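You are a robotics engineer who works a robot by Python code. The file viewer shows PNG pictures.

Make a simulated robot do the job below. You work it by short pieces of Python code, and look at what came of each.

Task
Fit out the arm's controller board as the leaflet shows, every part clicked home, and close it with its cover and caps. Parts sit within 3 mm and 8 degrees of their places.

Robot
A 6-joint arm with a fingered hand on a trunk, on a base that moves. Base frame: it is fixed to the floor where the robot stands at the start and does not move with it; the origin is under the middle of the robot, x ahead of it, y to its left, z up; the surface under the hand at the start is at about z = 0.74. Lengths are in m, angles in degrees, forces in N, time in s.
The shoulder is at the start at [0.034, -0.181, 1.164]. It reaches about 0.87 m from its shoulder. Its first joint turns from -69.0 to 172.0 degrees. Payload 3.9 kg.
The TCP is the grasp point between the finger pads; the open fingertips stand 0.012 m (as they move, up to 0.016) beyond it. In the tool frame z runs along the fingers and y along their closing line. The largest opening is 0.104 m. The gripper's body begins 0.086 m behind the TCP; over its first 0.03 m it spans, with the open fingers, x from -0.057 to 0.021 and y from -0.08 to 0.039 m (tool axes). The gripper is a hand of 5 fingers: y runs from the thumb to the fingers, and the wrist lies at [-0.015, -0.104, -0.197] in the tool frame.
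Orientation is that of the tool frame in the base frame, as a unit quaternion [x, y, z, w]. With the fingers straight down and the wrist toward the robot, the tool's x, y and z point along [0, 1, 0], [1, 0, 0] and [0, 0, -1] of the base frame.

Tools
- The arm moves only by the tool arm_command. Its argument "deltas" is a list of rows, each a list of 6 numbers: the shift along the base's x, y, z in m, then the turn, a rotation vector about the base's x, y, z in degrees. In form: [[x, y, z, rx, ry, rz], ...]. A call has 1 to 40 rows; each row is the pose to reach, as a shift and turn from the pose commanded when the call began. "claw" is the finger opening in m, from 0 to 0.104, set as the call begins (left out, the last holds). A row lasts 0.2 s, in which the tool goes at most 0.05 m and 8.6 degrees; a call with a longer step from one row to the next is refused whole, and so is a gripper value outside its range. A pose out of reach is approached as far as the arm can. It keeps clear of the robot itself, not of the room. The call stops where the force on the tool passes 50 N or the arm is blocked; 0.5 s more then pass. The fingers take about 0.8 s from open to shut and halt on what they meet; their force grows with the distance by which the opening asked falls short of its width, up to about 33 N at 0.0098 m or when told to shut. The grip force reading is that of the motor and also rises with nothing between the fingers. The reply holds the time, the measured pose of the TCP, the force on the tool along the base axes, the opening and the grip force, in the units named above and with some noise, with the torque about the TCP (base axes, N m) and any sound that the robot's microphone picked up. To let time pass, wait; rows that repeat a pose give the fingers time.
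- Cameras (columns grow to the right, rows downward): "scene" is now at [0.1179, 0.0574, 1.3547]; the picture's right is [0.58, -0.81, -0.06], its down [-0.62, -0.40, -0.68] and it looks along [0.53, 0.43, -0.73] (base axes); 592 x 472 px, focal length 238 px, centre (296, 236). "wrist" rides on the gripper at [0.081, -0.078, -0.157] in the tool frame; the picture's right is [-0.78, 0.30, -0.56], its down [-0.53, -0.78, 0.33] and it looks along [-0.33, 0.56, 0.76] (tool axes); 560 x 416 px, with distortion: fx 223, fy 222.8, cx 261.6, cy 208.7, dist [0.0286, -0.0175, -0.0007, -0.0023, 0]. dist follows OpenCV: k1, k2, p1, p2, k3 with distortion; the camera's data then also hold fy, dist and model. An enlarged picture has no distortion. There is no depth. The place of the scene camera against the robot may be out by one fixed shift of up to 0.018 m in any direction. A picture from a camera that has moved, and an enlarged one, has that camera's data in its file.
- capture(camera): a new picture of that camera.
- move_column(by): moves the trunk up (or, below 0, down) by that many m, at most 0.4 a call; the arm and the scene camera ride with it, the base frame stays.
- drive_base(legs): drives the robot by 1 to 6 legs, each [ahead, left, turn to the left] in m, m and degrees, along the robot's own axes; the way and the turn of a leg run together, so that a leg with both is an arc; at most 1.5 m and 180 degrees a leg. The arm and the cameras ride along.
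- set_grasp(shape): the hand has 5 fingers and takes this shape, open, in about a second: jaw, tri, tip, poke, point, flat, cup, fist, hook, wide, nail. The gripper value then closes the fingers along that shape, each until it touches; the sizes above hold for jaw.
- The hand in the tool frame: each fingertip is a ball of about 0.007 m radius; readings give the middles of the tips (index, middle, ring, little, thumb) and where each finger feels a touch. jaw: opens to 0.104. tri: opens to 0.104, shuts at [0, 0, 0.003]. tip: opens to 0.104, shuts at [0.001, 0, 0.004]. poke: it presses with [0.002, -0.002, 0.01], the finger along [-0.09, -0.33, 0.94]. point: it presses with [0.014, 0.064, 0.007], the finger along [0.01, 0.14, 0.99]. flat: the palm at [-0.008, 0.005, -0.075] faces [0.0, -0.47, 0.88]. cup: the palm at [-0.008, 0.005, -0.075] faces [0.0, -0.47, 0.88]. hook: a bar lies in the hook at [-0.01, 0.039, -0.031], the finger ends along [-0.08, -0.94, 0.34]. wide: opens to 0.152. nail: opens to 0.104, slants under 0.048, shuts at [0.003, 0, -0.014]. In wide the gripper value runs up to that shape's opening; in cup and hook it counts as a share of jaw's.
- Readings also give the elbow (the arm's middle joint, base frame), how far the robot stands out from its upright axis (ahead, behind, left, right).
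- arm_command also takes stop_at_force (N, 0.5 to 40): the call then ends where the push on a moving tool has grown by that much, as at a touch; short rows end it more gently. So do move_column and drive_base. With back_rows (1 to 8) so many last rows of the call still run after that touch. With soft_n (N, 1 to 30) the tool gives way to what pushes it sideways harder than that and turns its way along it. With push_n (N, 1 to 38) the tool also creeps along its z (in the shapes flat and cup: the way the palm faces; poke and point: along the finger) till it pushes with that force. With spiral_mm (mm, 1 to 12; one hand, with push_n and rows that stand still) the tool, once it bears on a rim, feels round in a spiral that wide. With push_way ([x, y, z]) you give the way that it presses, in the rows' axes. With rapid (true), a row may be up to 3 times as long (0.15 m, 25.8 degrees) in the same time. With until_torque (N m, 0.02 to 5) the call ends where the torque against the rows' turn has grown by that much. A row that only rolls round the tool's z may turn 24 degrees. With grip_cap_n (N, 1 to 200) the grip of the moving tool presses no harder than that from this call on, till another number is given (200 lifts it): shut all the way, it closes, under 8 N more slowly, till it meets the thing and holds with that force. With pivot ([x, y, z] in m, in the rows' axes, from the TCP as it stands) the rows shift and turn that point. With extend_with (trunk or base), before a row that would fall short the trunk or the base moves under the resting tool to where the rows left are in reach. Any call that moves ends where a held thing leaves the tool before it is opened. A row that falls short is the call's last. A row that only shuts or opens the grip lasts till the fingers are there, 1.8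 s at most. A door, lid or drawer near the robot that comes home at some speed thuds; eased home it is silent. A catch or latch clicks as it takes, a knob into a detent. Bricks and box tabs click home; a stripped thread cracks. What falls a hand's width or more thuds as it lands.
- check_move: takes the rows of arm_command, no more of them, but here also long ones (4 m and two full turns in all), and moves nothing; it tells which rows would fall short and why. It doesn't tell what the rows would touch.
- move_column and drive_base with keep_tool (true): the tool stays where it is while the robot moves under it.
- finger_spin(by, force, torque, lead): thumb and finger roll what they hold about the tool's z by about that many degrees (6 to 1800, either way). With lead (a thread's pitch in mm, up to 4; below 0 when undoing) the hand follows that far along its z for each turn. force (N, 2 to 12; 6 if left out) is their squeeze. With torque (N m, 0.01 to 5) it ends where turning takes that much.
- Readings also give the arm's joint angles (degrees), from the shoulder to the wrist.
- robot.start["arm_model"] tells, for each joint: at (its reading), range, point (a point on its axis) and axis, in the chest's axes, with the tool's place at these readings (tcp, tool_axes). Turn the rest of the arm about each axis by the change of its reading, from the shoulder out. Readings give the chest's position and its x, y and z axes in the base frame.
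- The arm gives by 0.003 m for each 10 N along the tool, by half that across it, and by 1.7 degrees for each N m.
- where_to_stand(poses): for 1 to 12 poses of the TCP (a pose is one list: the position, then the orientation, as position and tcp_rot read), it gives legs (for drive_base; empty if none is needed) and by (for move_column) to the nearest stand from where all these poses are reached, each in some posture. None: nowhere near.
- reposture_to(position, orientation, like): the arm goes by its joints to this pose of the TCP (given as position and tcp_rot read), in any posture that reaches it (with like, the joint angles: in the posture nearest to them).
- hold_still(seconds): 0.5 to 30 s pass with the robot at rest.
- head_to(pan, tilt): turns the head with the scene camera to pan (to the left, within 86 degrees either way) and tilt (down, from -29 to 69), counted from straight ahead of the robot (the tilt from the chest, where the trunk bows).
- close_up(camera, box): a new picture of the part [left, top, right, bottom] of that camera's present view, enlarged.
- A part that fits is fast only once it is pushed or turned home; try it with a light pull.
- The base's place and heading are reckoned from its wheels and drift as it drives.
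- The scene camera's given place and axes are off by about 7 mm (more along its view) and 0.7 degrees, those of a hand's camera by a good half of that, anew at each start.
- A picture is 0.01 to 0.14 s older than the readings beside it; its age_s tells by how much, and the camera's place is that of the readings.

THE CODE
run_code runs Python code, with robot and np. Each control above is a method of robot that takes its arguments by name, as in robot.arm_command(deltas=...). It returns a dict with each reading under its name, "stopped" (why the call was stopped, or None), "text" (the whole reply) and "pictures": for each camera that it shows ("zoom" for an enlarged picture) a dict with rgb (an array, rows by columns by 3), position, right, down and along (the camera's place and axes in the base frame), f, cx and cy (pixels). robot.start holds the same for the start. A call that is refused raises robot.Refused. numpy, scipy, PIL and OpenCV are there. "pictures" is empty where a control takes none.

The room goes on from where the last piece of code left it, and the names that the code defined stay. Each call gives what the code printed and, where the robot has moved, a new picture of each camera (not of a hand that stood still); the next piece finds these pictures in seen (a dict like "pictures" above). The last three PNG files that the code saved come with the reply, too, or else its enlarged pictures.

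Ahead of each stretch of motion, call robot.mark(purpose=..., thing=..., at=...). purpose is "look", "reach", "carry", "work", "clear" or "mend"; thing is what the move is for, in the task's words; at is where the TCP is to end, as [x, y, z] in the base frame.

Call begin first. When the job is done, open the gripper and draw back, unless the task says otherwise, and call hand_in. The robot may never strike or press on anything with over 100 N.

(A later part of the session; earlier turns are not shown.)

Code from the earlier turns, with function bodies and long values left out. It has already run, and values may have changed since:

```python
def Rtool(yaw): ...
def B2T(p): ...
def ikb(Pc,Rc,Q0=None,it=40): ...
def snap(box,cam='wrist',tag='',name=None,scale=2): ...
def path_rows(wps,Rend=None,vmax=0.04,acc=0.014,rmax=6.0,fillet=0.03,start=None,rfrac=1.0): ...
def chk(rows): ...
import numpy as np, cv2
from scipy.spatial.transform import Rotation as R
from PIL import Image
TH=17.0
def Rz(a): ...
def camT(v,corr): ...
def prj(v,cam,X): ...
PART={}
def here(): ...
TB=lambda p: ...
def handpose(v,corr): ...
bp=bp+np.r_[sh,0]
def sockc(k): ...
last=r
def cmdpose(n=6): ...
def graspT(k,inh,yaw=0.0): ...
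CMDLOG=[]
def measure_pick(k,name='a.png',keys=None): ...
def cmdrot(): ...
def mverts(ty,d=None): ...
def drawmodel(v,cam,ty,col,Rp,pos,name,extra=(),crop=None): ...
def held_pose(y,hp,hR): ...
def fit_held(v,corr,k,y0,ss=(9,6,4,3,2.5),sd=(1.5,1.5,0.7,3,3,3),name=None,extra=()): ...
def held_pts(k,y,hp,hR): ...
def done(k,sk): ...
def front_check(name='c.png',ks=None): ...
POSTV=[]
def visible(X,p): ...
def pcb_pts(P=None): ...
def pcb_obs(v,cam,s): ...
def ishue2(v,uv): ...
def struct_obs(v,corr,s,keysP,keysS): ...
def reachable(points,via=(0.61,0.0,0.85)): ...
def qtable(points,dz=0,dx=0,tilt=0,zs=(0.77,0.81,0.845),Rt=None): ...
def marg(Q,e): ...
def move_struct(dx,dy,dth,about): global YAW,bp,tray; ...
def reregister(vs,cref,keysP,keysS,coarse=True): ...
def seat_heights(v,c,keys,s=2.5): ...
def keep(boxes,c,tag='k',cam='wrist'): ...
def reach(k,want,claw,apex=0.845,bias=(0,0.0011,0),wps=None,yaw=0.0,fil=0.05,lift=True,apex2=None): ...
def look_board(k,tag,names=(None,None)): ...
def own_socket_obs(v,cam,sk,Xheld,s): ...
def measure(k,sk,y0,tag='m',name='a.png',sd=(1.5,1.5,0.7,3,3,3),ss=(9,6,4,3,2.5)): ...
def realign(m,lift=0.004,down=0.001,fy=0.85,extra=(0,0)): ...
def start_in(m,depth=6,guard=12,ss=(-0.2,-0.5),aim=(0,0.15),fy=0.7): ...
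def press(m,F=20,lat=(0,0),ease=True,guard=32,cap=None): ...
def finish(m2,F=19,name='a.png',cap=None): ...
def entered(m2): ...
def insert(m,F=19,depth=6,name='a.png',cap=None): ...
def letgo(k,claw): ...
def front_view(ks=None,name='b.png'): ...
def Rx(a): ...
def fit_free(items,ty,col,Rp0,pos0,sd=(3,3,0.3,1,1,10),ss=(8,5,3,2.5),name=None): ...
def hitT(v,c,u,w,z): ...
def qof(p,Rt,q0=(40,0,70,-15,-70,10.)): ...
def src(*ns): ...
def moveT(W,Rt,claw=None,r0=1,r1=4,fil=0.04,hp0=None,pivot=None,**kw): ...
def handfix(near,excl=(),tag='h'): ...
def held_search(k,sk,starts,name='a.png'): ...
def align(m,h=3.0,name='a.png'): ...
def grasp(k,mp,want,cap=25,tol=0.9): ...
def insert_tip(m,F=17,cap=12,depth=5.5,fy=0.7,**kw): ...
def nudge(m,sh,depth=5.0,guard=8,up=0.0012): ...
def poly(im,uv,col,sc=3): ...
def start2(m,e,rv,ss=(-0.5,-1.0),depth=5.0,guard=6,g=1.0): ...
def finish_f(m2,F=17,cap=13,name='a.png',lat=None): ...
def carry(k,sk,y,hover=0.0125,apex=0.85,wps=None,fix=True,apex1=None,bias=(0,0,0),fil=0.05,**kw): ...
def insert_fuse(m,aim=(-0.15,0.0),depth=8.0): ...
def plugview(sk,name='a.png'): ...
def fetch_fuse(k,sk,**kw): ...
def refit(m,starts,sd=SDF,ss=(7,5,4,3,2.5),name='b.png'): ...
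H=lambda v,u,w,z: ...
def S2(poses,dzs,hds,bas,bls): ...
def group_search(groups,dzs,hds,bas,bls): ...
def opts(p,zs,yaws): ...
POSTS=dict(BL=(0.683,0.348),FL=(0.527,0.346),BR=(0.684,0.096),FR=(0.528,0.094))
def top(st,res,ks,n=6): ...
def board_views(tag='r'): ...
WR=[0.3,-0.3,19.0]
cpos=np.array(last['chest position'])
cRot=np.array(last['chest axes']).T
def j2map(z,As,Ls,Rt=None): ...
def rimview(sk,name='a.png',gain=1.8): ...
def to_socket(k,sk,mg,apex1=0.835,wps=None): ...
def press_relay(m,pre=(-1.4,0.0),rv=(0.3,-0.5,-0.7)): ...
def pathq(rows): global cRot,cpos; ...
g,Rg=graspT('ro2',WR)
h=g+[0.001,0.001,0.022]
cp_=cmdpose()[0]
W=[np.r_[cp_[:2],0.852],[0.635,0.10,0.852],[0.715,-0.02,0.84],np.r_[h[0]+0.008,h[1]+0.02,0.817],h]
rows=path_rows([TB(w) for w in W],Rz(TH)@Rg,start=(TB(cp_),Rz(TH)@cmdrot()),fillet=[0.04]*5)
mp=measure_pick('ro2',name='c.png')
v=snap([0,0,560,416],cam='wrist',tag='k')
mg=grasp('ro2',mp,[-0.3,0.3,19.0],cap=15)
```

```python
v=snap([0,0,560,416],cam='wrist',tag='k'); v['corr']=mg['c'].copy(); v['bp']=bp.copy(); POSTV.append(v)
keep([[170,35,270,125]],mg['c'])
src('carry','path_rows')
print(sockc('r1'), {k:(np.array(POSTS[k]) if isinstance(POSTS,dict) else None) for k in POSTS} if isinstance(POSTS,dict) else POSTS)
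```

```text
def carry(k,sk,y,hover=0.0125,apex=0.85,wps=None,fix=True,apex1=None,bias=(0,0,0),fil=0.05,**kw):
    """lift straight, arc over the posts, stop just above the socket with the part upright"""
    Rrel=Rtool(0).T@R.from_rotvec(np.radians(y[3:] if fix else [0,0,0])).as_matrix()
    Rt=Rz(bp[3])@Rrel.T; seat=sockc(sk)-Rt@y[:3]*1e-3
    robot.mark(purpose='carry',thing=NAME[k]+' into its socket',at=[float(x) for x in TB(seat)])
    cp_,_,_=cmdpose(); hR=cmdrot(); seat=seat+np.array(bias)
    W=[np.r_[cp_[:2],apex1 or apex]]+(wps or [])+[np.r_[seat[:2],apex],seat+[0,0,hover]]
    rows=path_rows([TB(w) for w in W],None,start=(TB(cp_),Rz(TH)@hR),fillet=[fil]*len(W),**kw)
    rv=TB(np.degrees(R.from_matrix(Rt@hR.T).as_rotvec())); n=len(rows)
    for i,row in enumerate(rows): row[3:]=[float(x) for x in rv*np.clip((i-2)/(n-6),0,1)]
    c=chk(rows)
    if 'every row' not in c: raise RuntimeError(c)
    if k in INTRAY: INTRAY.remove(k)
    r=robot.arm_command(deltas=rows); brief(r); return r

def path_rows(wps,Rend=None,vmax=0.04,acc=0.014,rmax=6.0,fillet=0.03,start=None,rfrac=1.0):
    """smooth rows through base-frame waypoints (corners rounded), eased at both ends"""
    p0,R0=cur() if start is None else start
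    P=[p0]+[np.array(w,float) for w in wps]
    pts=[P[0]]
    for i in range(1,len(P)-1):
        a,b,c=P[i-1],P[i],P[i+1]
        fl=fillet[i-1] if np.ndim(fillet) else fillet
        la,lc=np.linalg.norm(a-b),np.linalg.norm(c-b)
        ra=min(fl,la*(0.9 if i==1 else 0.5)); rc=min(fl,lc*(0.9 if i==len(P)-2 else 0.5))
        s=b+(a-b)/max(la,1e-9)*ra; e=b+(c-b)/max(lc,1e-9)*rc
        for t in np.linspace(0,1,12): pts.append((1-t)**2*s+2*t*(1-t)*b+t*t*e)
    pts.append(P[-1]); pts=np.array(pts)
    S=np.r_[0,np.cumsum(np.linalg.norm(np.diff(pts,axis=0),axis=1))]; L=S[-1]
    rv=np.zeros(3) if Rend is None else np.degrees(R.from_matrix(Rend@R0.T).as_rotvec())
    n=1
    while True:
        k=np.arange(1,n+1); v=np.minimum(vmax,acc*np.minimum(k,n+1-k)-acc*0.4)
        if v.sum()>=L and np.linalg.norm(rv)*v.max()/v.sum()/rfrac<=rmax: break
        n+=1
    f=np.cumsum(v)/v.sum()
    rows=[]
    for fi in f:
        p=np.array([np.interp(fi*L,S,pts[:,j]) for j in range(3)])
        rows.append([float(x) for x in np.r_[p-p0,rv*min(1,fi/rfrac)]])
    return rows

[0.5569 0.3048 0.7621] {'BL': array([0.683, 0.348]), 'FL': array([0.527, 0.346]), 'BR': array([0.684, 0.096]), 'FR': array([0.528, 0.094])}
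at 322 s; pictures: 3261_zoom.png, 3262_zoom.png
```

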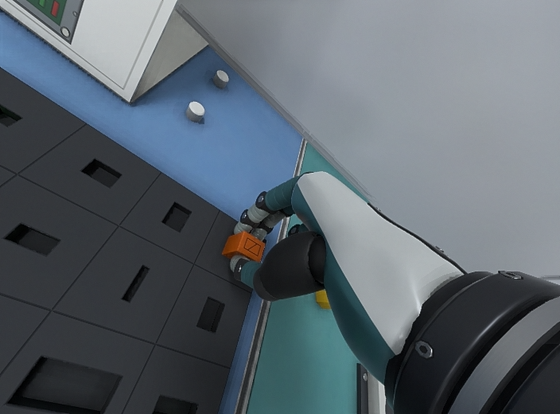

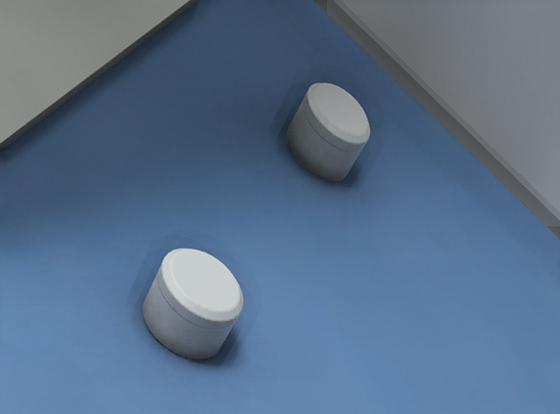

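```python
def carry_rows(sk,y,hover=0.0125,apex=0.853,wps=None,apex1=None,bias=(0.0015,0.002,-0.001),fil=0.04):
    Rrel=Rtool(0).T@R.from_rotvec(np.radians(y[3:])).as_matrix()
    Rt=Rz(bp[3])@Rrel.T; seat=sockc(sk)-Rt@y[:3]*1e-3
    cp_,_,_=cmdpose(); hR=cmdrot(); seat=seat+np.array(bias)
    W=[np.r_[cp_[:2],apex1 or apex]]+(wps or [])+[np.r_[seat[:2],apex],seat+[0,0,hover]]
    rows=path_rows([TB(w) for w in W],None,start=(TB(cp_),Rz(TH)@hR),fillet=[fil]*len(W))
    rv=TB(np.degrees(R.from_matrix(Rt@hR.T).as_rotvec())); n=len(rows)
    for i,row in enumerate(rows): row[3:]=[float(x) for x in rv*np.clip((i-2)/(n-6),0,1)]
    return rows
wps=[np.array([0.72,-0.10,0.835]),np.array([0.712,-0.02,0.85]),np.array([0.635,0.10,0.857])]
rows=carry_rows('r1',mg['y']*[1,1,1,0.5,0.5,0.7],wps=wps,apex1=0.817)
print(len(rows)); pathq(np.array(rows)); print(chk(rows))
for r_ in rows: print((cmdpose()[0]+B2T(r_[:3])).round(3))
```

```text
19
q min [ 14.  -0.  51. -23. -92.   7.] max [ 37.  67.  96.  58. -47.  39.] step [4. 7. 6. 7. 5. 6.] margin [12. 10.  9. 12. 14. 17. 19. 21. 24. 27. 28. 25. 23. 23. 23. 17. 14. 14. 14.]
every row is in reach
[ 0.708 -0.202  0.783]
[ 0.708 -0.197  0.803]
[ 0.712 -0.169  0.823]
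[ 0.716 -0.132  0.829]
[ 0.718 -0.095  0.836]
[ 0.716 -0.057  0.843]
[ 0.707 -0.021  0.849]
[0.691 0.013 0.852]
[0.67  0.045 0.854]
[0.65  0.077 0.856]
[0.632 0.111 0.856]
[0.618 0.146 0.856]
[0.605 0.182 0.855]
[0.592 0.218 0.855]
[0.579 0.254 0.854]
[0.566 0.289 0.849]
[0.56  0.306 0.822]
[0.559 0.307 0.8  ]
[0.559 0.307 0.792]
at 322 s; pictures: scene, wrist
```

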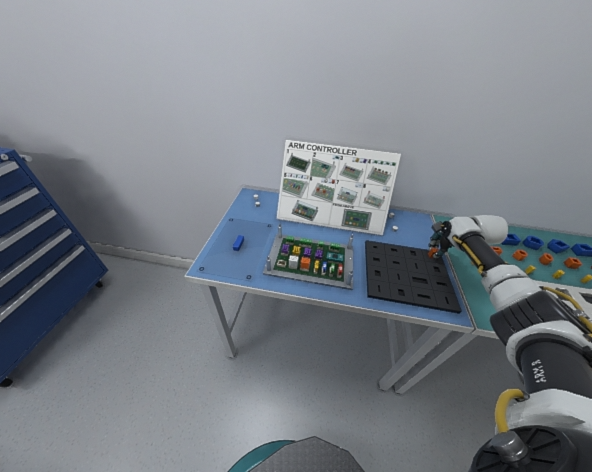

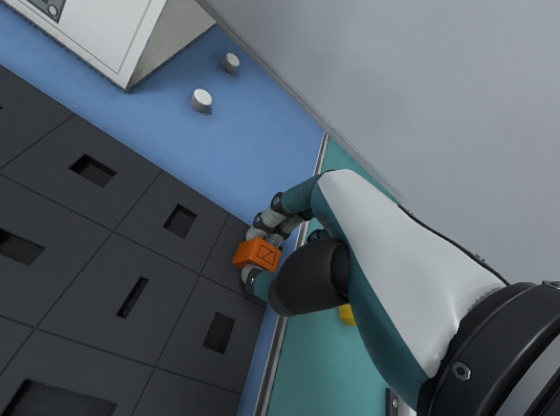

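```python
m=to_socket('ro2','r1',mg,apex1=0.817,wps=wps)
```

```text
t 326.7 T [0.5579 0.3059 0.7912] rot [ 0.1  0.1 -0.1] F [-0.3, 0.2, 0.0] gap 0.0139 gf 15.1 q [32.9, -0.3, 0.0, 84.1, -23.1, -82.2, 36.9] stop None
    touch : [[0.0093, 0.0101, 0.0032], [-0.0083, 0.0083, 0.0035], None, None, [0.0011, -0.0111, 0.0031]]
    joints allow a turn about the tool's z of : [90.0, -130.0]
[[0.0093, 0.0147, 0.004], [-0.0072, 0.0142, 0.0036], [-0.0253, -0.0046, -0.0653], [-0.0373, -0.0064, -0.0704], [0.0012, -0.0161, 0.0028]]
view [-0.33 -0.06 -0.44  1.43 -2.56  6.92] 0.35 193 0.75 | hand [0.5566 0.3039 0.7907] [-0.   0.1  0.1] hand-cmd [-2.9 -2.4 -1.2] own rim [0.05 0.43] 18
   held [ 1.85 -1.89 18.14  3.69  0.04 -0.22] 0.48 128 | body-socket [-2.2   0.96 10.55] plug [-2.23  1.47  2.57] tilt [ 3.6  0.2 -0.3]
at 327 s; pictures: scene, wrist, a.png
```

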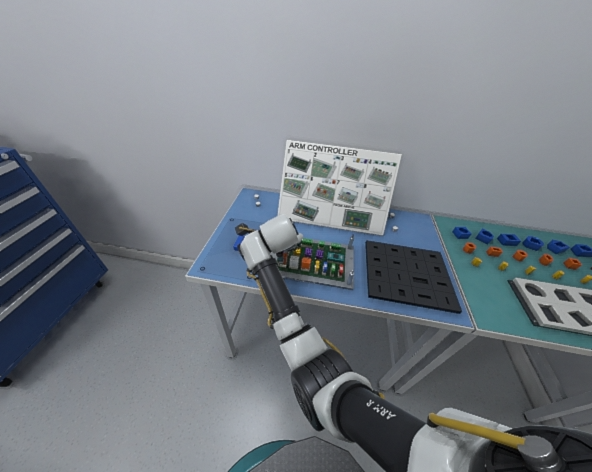

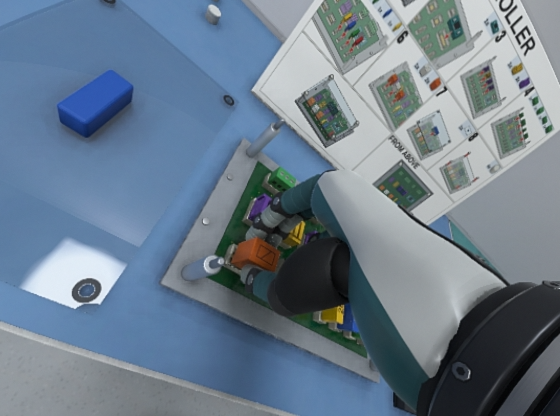

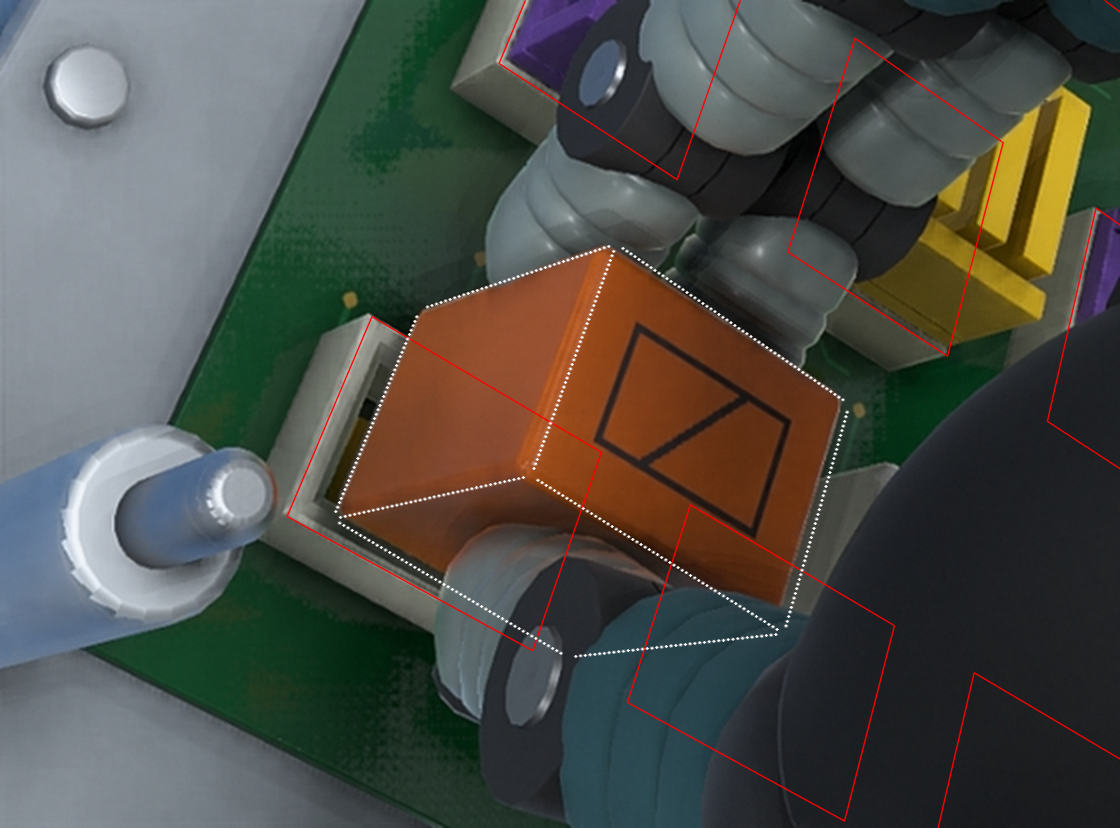

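```python
keep([[170,235,250,295],[235,105,305,165],[45,60,145,140],[55,265,120,315],[200,80,260,125],[185,0,245,45]],m['c'])
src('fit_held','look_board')
for z0 in (17.3,18.1,18.9):
    y0=m['y'].copy(); y0[2]=z0
    y,e,n,sg=fit_held(m['vs'][0],m['c'],'ro2',y0,name='a.png' if z0==18.1 else None,sd=(1.5,1.5,0.1,3,3,3),ss=(7,5,4,3,2.5))
    print(y.round(2),round(e,2),n,np.round(sg,2))
y,e,n,sg=fit_held(m['vs'][0],m['c'],'ro2',m['y'],name='b.png',sd=(1.5,1.5,1.5,3,3,3),ss=(7,5,4,3,2.5));print(y.round(2),round(e,2),n,np.round(sg,2))
```

```text
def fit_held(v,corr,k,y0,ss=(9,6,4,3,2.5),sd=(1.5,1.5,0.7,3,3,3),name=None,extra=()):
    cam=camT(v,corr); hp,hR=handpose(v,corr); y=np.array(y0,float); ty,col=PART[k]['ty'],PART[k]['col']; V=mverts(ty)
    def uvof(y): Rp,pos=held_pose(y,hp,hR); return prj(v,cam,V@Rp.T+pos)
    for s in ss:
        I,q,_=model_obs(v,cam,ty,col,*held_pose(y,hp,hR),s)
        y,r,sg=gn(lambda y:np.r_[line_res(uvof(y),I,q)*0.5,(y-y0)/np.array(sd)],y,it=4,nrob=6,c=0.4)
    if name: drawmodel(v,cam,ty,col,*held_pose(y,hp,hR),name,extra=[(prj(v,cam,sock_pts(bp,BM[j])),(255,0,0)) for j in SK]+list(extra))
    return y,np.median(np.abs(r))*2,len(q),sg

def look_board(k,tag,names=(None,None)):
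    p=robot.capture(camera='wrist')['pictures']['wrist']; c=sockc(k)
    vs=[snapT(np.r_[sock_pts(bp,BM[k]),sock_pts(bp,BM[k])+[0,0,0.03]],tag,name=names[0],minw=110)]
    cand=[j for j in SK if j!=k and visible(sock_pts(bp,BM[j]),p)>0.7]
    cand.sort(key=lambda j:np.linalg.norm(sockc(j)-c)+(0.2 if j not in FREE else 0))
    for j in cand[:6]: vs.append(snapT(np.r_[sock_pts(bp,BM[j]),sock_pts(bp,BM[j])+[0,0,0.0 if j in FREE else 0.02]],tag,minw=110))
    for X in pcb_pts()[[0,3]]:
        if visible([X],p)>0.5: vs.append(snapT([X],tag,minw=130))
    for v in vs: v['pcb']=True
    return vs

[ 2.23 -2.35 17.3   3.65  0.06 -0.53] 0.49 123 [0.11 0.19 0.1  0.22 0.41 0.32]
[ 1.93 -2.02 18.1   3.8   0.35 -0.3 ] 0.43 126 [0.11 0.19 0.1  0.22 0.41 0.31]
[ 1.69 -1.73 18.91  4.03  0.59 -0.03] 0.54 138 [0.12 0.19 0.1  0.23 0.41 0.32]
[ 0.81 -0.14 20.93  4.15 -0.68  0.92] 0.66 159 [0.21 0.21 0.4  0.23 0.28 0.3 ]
at 327 s; pictures: a.png, b.png
```

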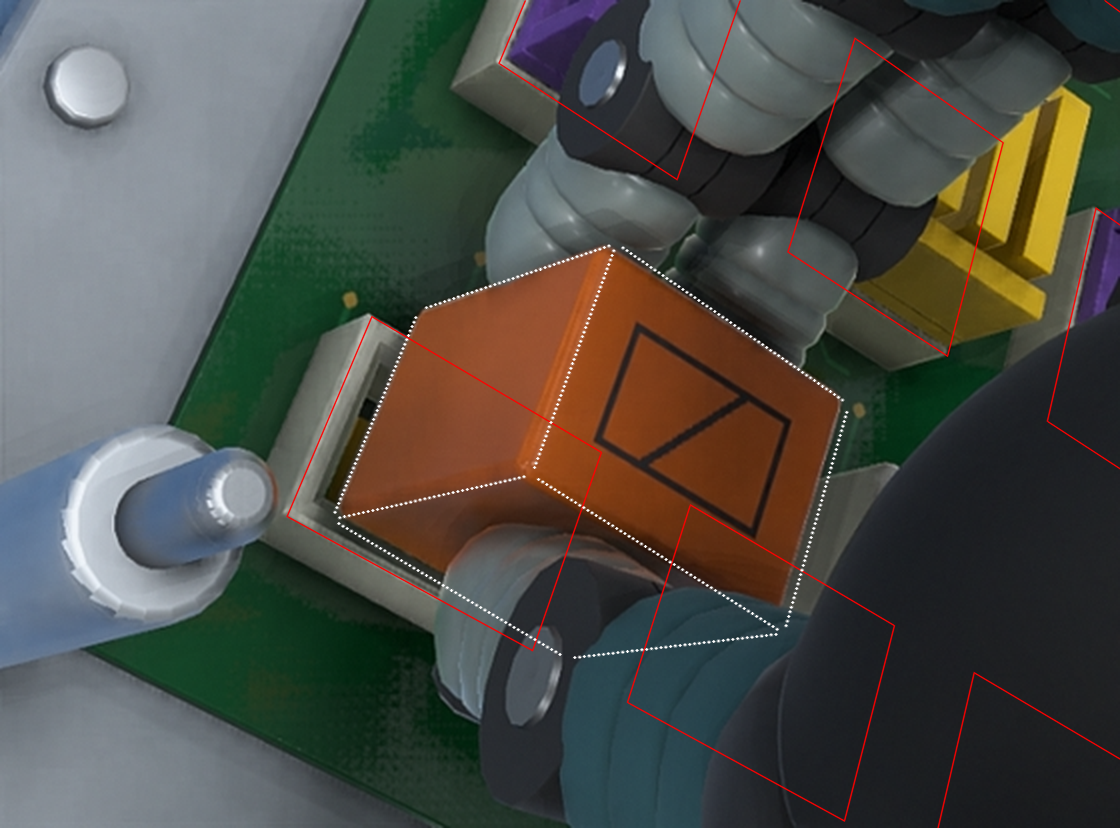

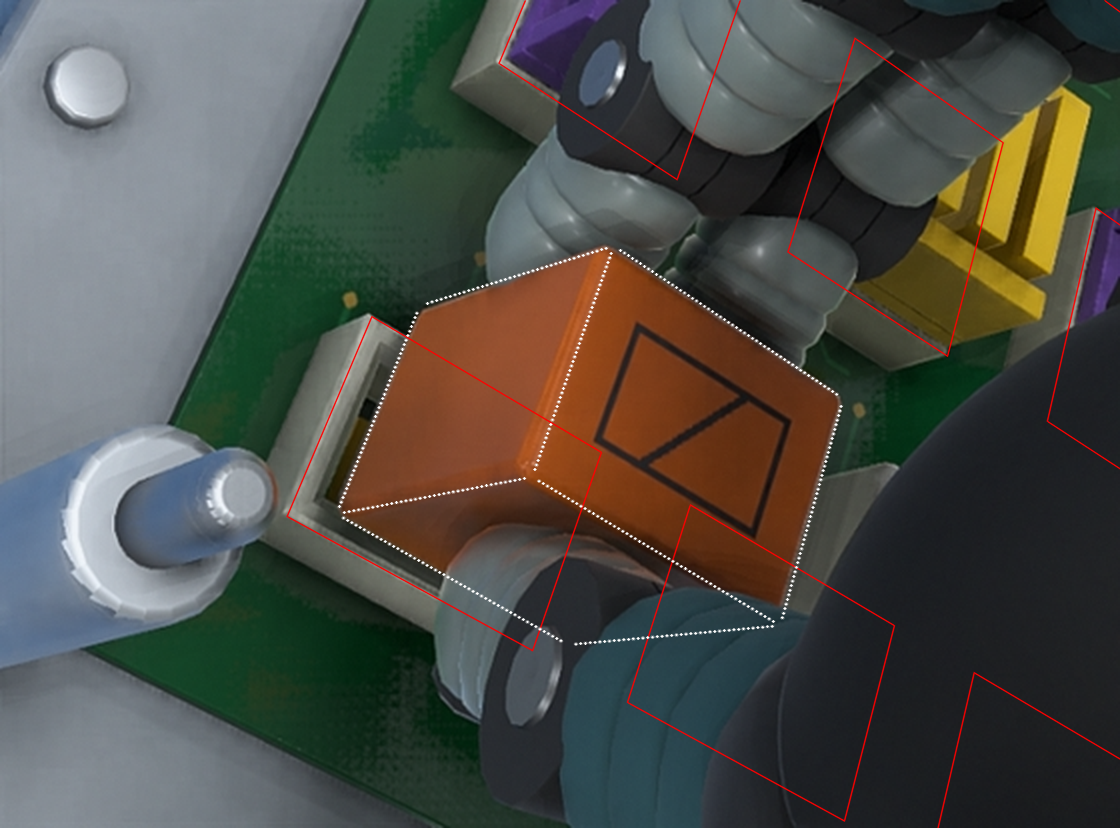

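```python
from scipy.ndimage import map_coordinates, gaussian_filter
from scipy.optimize import least_squares
V=mverts(PART['ro2']['ty']); print(V.min(0),V.max(0))
v0,c0,yg=mg['vs'][0],mg['c'],mg['y']; v1,c1=m['vs'][0],m['c']
print(v0['f'],v1['f'])
zt=V[:,2].max(); ha,hl=V[:,0].max()-0.0012,V[:,1].max()-0.0012
G=np.array([[a,l,zt] for a in np.linspace(-ha,ha,70) for l in np.linspace(-hl+0.002,hl,90)])
def samp(v,c,y,G,s=1.0):
    hp,hR=handpose(v,c); Rp,pos=held_pose(y,hp,hR); uv=prj(v,camT(v,c),G@Rp.T+pos)
    im=gaussian_filter(v['rgb'][...,0].astype(float),s); I=map_coordinates(im,[uv[:,1],uv[:,0]],order=1); return (I-I.mean())/I.std()
for yy in ([1.85,-1.89,18.14,3.69,0.04,-0.22],[0.81,-0.14,20.93,4.15,-0.68,0.92]):
    y=np.array(yy)
    for s in (3,1.5,0.8):
        I0=samp(v0,c0,yg,G,s)
        res=least_squares(lambda y:np.r_[samp(v1,c1,y,G,s)-I0,(y[3:]-[3.8,0,0])*0.5],y,diff_step=None,x_scale=1,method='lm'); y=res.x
    print(y.round(2),np.sqrt(np.mean(res.fun**2)))
hp,hR=handpose(v1,c1)
drawmodel(v1,camT(v1,c1),PART['ro2']['ty'],PART['ro2']['col'],*held_pose(y,hp,hR),'a.png'); ysym=y.copy()
```

```text
[-0.01   -0.0129  0.    ] [0.01   0.0129 0.0288]
1130.7 1130.7
[ 0.7  -1.15 19.79  0.8  -0.17  0.25] 0.5489154993025821
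[ 0.7  -1.15 19.79  0.8  -0.17  0.25] 0.5489154748174022
Traceback (most recent call last):
  File "code49", line 50, in drawmodel
    I,q,P=model_obs(v,cam,ty,col,Rp,pos,2.5,step=2.5)
          ~~~~~~~~~^^^^^^^^^^^^^^^^^^^^^^^^^^^^^^^^^^
  File "code49", line 38, in model_obs
    P,N,I,K=P[vis],N[vis],I[vis],K[vis]; q,ok=free_edge(v,P,N,s)
                                              ~~~~~~~~~^^^^^^^^^
  File "code38", line 24, in free_edge
    pr=sum(samp(img(v)[...,k],uv+j*tg[:,None]) for j in(-2,0,2))/3; g=g+((pr[:,:-8]-pr[:,8:])/2)**2
       ~~~^^^^^^^^^^^^^^^^^^^^^^^^^^^^^^^^^^^^^^^^^^^^^^^^^^^^^^
  File "code38", line 24, in <genexpr>
    pr=sum(samp(img(v)[...,k],uv+j*tg[:,None]) for j in(-2,0,2))/3; g=g+((pr[:,:-8]-pr[:,8:])/2)**2
           ~~~~^^^^^^^^^^^^^^^^^^^^^^^^^^^^^^^
TypeError: samp() missing 2 required positional arguments: 'y' and 'G'
at 327 s; pictures: none, as the robot has not moved
```

```python
def samp(im,uv):
    return map_coordinates(im,[uv[...,1],uv[...,0]],order=1,mode='nearest')
def topmatch(v0,c0,yg,v1,c1,y,k='ro2'):
    Vm=mverts(PART[k]['ty']); zt=Vm[:,2].max()
    Gp=np.array([[a,l,zt] for a in np.linspace(-0.0075,0.0075,70) for l in np.linspace(-0.0095,0.0105,90)])
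    def sm(v,c,y,s):
        hp,hR=handpose(v,c); Rp,pos=held_pose(y,hp,hR); uv=prj(v,camT(v,c),Gp@Rp.T+pos)
        ch=np.log(v['rgb'][...,0].astype(float)+5); I=samp(gaussian_filter(ch,s)-gaussian_filter(ch,4*s+2),uv); return (I-I.mean())/I.std()
    for s in (3,1.5,0.8):
        I0=sm(v0,c0,yg,s); res=least_squares(lambda y:sm(v1,c1,y,s)-I0,y,method='lm'); y=res.x
    return y,np.sqrt(np.mean(res.fun**2))
for yy in ([1.85,-1.89,18.14,3.69,0.04,-0.22],[0.81,-0.14,20.93,4.15,-0.68,0.92]):
    y,e=topmatch(v0,c0,yg,v1,c1,np.array(yy)); print(y.round(2),e)
hp,hR=handpose(v1,c1)
drawmodel(v1,camT(v1,c1),PART['ro2']['ty'],PART['ro2']['col'],*held_pose(y,hp,hR),'a.png'); ysym=y.copy()
# the two pictures, laid into one camera frame
def warp_to(vsrc,vdst):
    import cv2
    M=np.float32([[vdst['f']/vsrc['f'],0,vdst['cx']-vsrc['cx']*vdst['f']/vsrc['f']],[0,vdst['f']/vsrc['f'],vdst['cy']-vsrc['cy']*vdst['f']/vsrc['f']]])
    return cv2.warpAffine(vsrc['rgb'],M,(560,414),flags=cv2.INTER_CUBIC)
A=warp_to(v0,v1); Bm=v1['rgb'][:414]
Image.fromarray(np.dstack([np.clip(A[...,0]*1.3,0,255),np.clip(Bm[...,0]*1.3,0,255),np.clip(Bm[...,0]*1.3,0,255)]).astype(np.uint8)).resize((1680,1242),Image.BICUBIC).save('b.png')
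```

```text
[ 1.03 -1.45 19.18  0.75 -0.17  0.16] 0.080972543493552
[ 1.03 -1.45 19.18  0.75 -0.17  0.16] 0.08097254349346979
at 327 s; pictures: a.png, b.png
```

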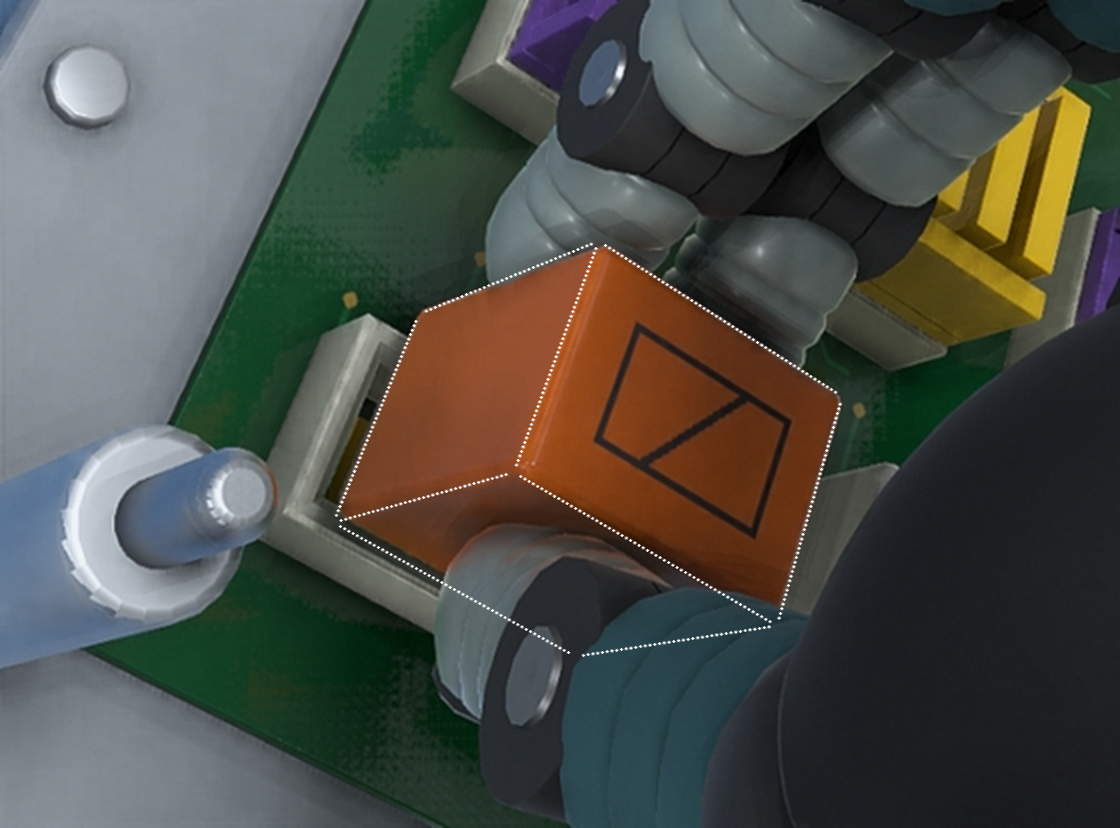

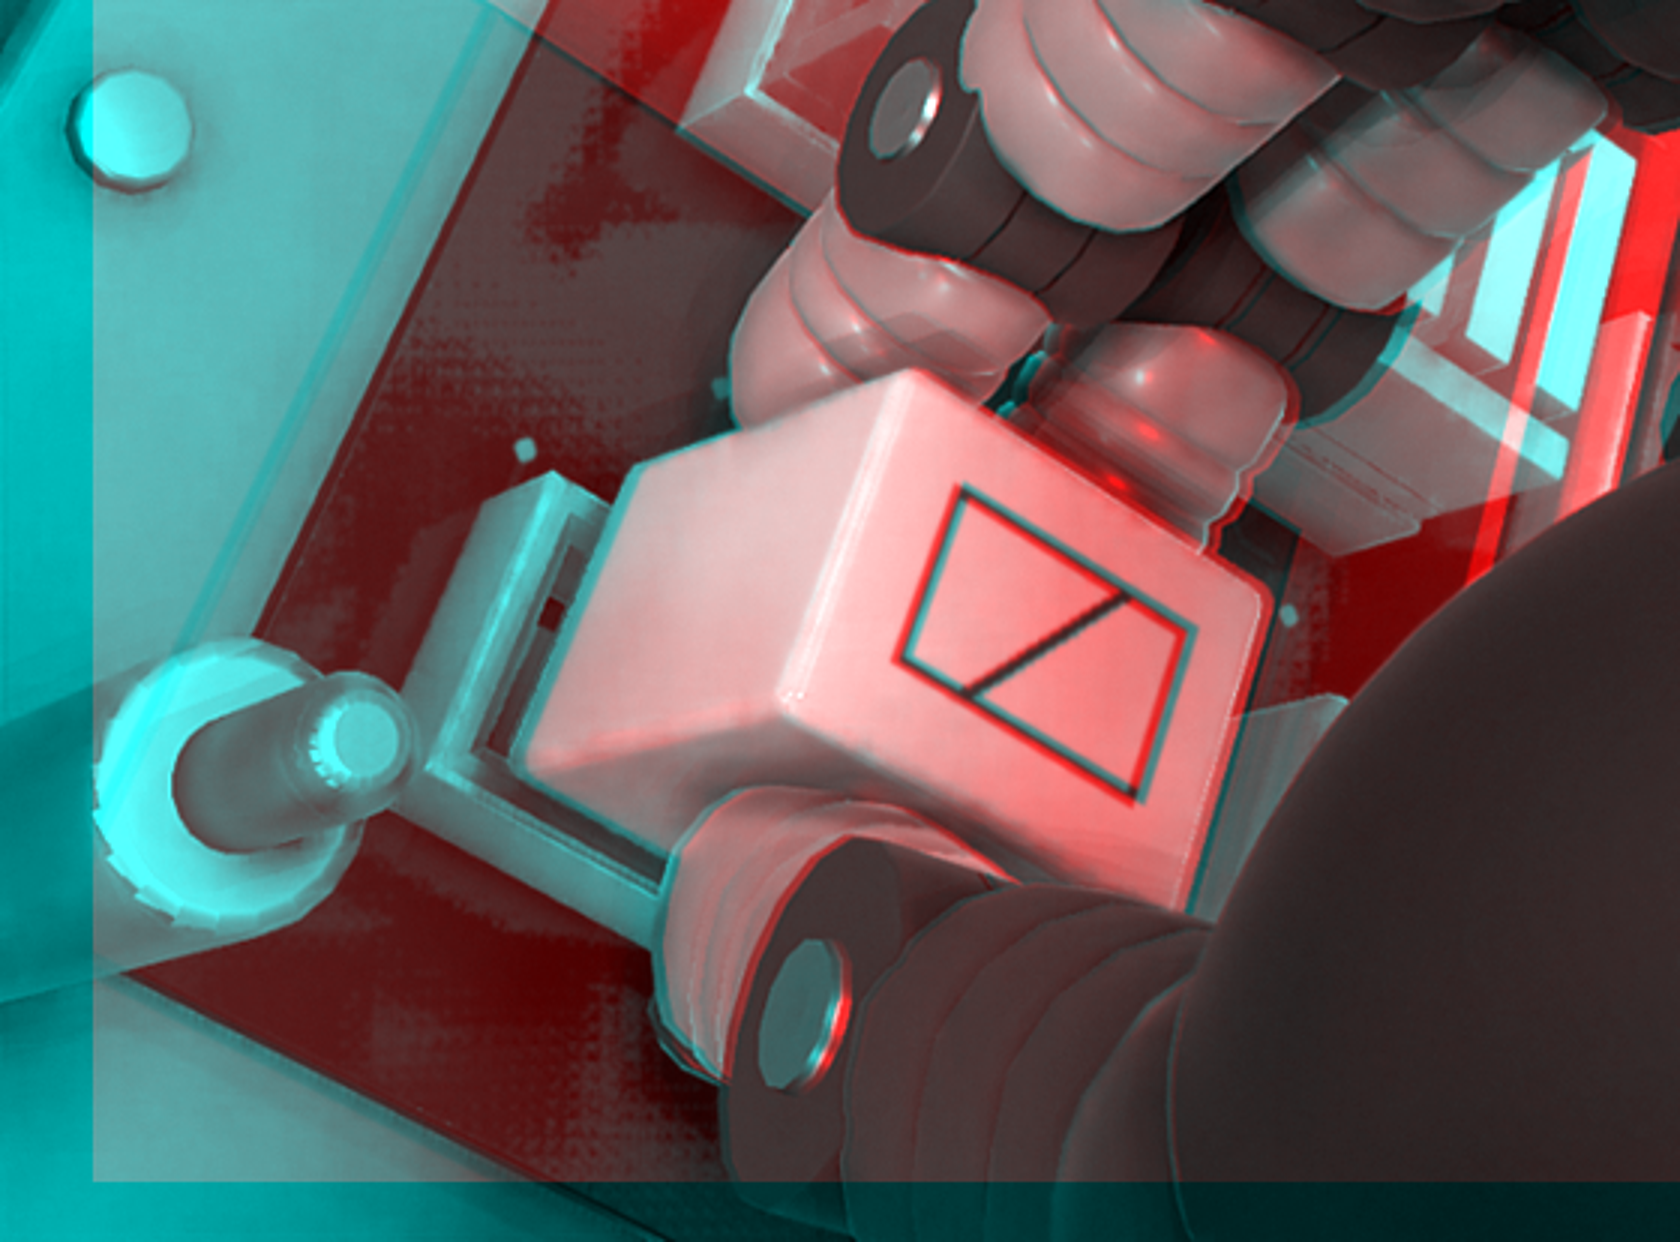

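```python
def remeas(m,y):
    hp,hR=m['hp'],m['hR']; Xh,Rp=held_pts(m['k'],y,hp,hR); m=dict(m); sk=m['sk']
    m['y']=y; m['tilt']=np.degrees(R.from_matrix(Rp@Rz(-bp[3])).as_rotvec())
    m['err']=(hp+hR@y[:3]*1e-3-sockc(sk))*1e3; m['plug']=(hp+hR@y[:3]*1e-3+Rp@[0,0,-0.008]-sockc(sk))*1e3
    print('y',y.round(2),'body',m['err'].round(2),'plug',m['plug'].round(2),'tilt',m['tilt'].round(1)); return m
m=remeas(m,ysym+[0.12,-0.17,-0.3,0,0,0])
print(np.array([(h-c_)*1e3 for h,c_ in CMDLOG[-12:]]).round(1))
```

```text
y [ 1.15 -1.62 18.88  0.75 -0.17  0.16] body [-1.93  0.26  9.81] plug [-1.93  0.35  1.81] tilt [ 0.7 -0.   0.1]
[[-0.4 -2.5  6. ]
 [-0.1 -1.9  8.4]
 [-0.4 -2.5  3.7]
 [-0.1 -1.8  8.3]
 [-2.4 -2.6  0.3]
 [-1.  -1.5 -0.4]
 [-2.1 -1.6  0.3]
 [-1.2 -1.8  3.2]
 [-0.7 -1.8  1.1]
 [ 0.5 -0.1 -1. ]
 [ 2.3 -0.6 -1.1]
 [-2.9 -2.4 -1.2]]
at 327 s; pictures: none, as the robot has not moved
```

```python
r=start2(m,m['plug']-[0.05,0.3,0],[-0.6,0,-0.1],ss=(-1.2,-2.0),depth=5,guard=12,g=0.7)
m2=measure('ro2','r1',m['y'],sd=(1.5,1.5,0.1,3,3,3),name='b.png')
y,e=topmatch(v0,c0,yg,m2['vs'][0],m2['c'],m['y']); print(e); m2=remeas(m2,y)
z=rimview('r1')
```

```text
t 328.4 T [0.5593 0.3059 0.7886] rot [-0.3  0.  -0. ] F [-2.6, -1.3, 5.0] gap 0.0139 gf 14.9 q [33.3, -0.2, 0.0, 82.5, -23.3, -81.4, 37.1] stop None
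    touch : [[0.0082, 0.009, 0.0043], [-0.0079, 0.0088, 0.0036], None, None, [0.0013, -0.0117, 0.0031]]
    joints allow a turn about the tool's z of : [80.0, -130.0]
F table [-2.9 -0.5  5. ] [[0.0095, 0.0133, 0.0036], [-0.0072, 0.0142, 0.0036], [-0.0253, -0.0046, -0.0653], [-0.0373, -0.0064, -0.0704], [0.0012, -0.0161, 0.0028]]
view [-0.32 -0.1  -0.4   0.79 -2.74  7.08] 0.33 207 0.81 | hand [0.5591 0.3044 0.7872] [-0.4  0.2  0.2] hand-cmd [-1.2 -1.7  2.1] own rim [0.08 0.39] 15
   held [ 0.88 -1.62 18.88  0.54  0.11  0.16] 0.44 156 | body-socket [0.56 0.38 6.25] plug [ 0.53  0.4  -1.75] tilt [0.2 0.3 0.2]
0.0942664456431181
y [ 1.05 -2.45 18.49  0.59  1.47  0.12] body [-0.27  0.55  6.64] plug [-0.5   0.57 -1.36] tilt [0.2 1.6 0.1]
at 328 s; pictures: scene, wrist, b.png, a.png
```

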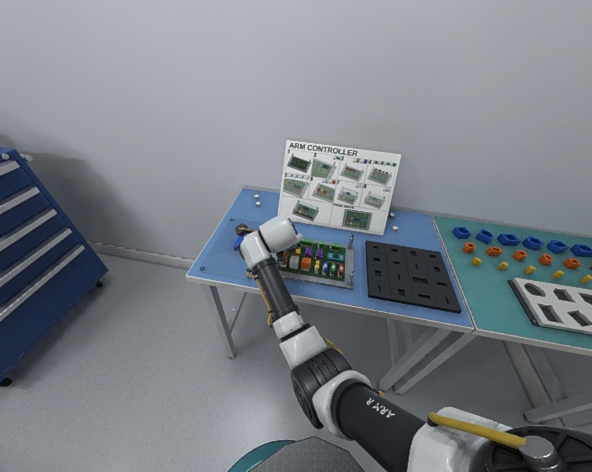

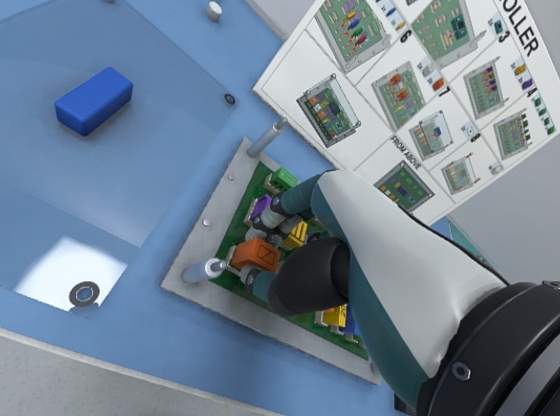

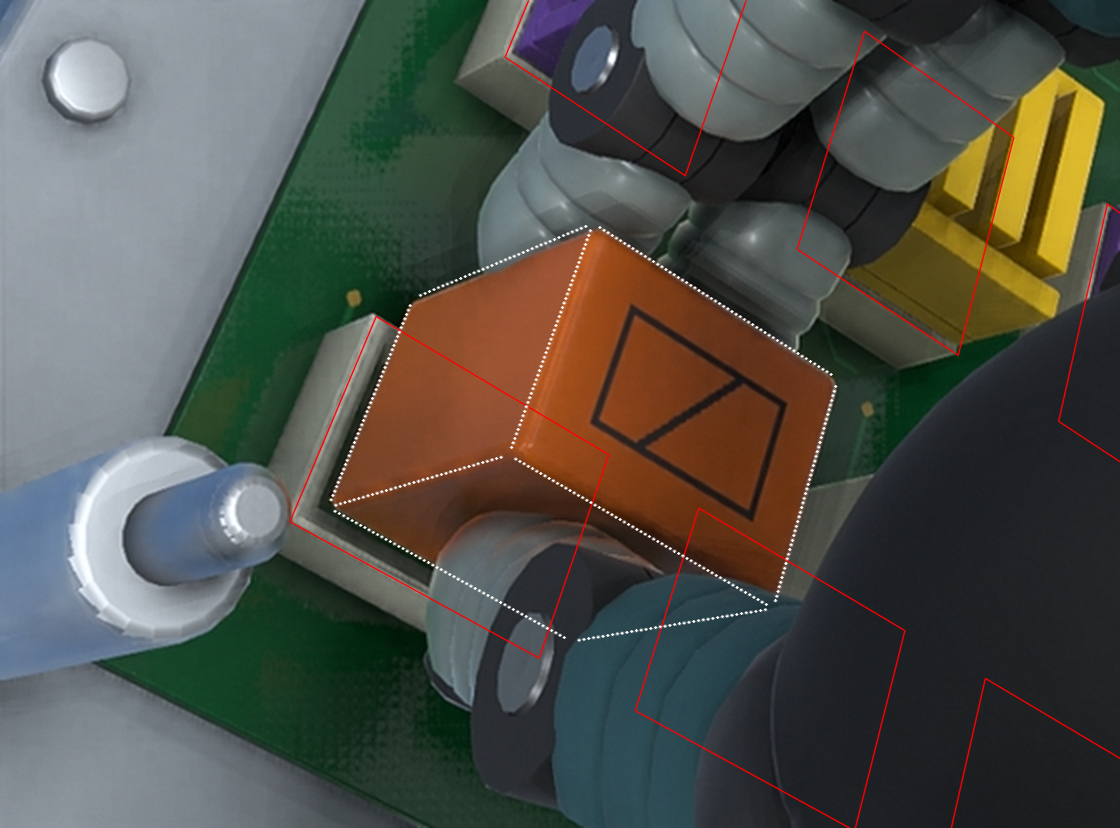

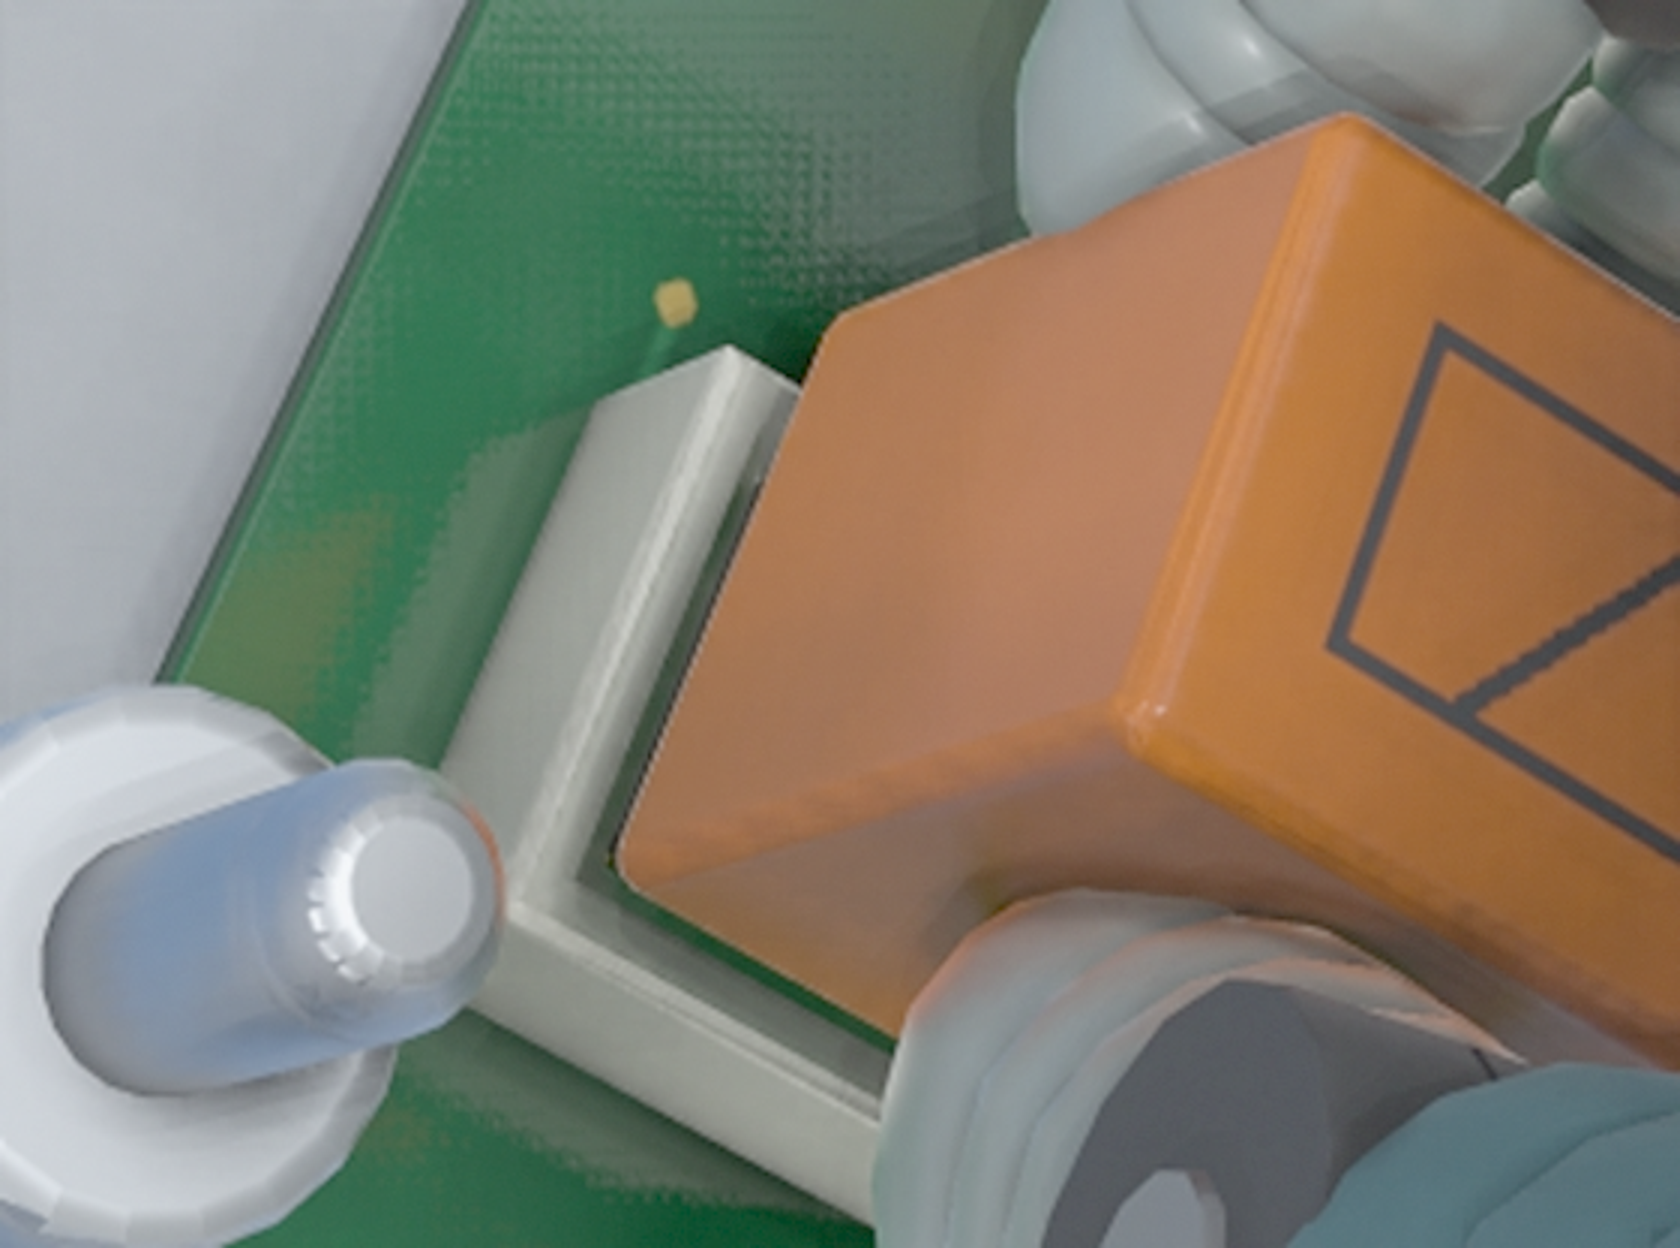

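```python
m3,ok=press_relay(m2,pre=(-1.4,0.0),rv=(0.3,-0.7,-0.3))
```

```text
t 330.9 T [0.5594 0.3058 0.7806] rot [ 0.  -0.4 -0.3] F [-2.6, -0.7, 3.8] gap 0.0136 gf 20.0 q [32.5, -0.5, 0.0, 82.4, -23.9, -80.1, 38.1] stop None
    touch : [[0.0082, 0.0093, 0.0038], [-0.0085, 0.0091, 0.0025], None, None, [0.0009, -0.0105, 0.0029]]
    joints allow a turn about the tool's z of : [80.0, -130.0]
    heard : snap
F table [-2.7  0.1  3.8] [[0.0075, 0.0133, 0.0035], [-0.0098, 0.0135, 0.0033], [-0.0253, -0.0046, -0.0653], [-0.0373, -0.0064, -0.0704], [0.0012, -0.0161, 0.0028]]
view [-0.35 -0.1  -0.48  1.15 -3.06  6.51] 0.33 192 0.81 | hand [0.5586 0.3045 0.7813] [-0.1 -0.4 -0.2] hand-cmd [-1.2 -1.9  1. ] own rim [0. 0.] 0
   held [ 1.   -2.84 17.71 -0.15  1.86 -1.29] 0.56 139 | body-socket [-1.02  0.69  1.48] plug [-1.23  0.66 -6.51] tilt [-0.3  1.5 -1.7]
HOME
at 331 s; pictures: scene, wrist, c.png, a.png
```

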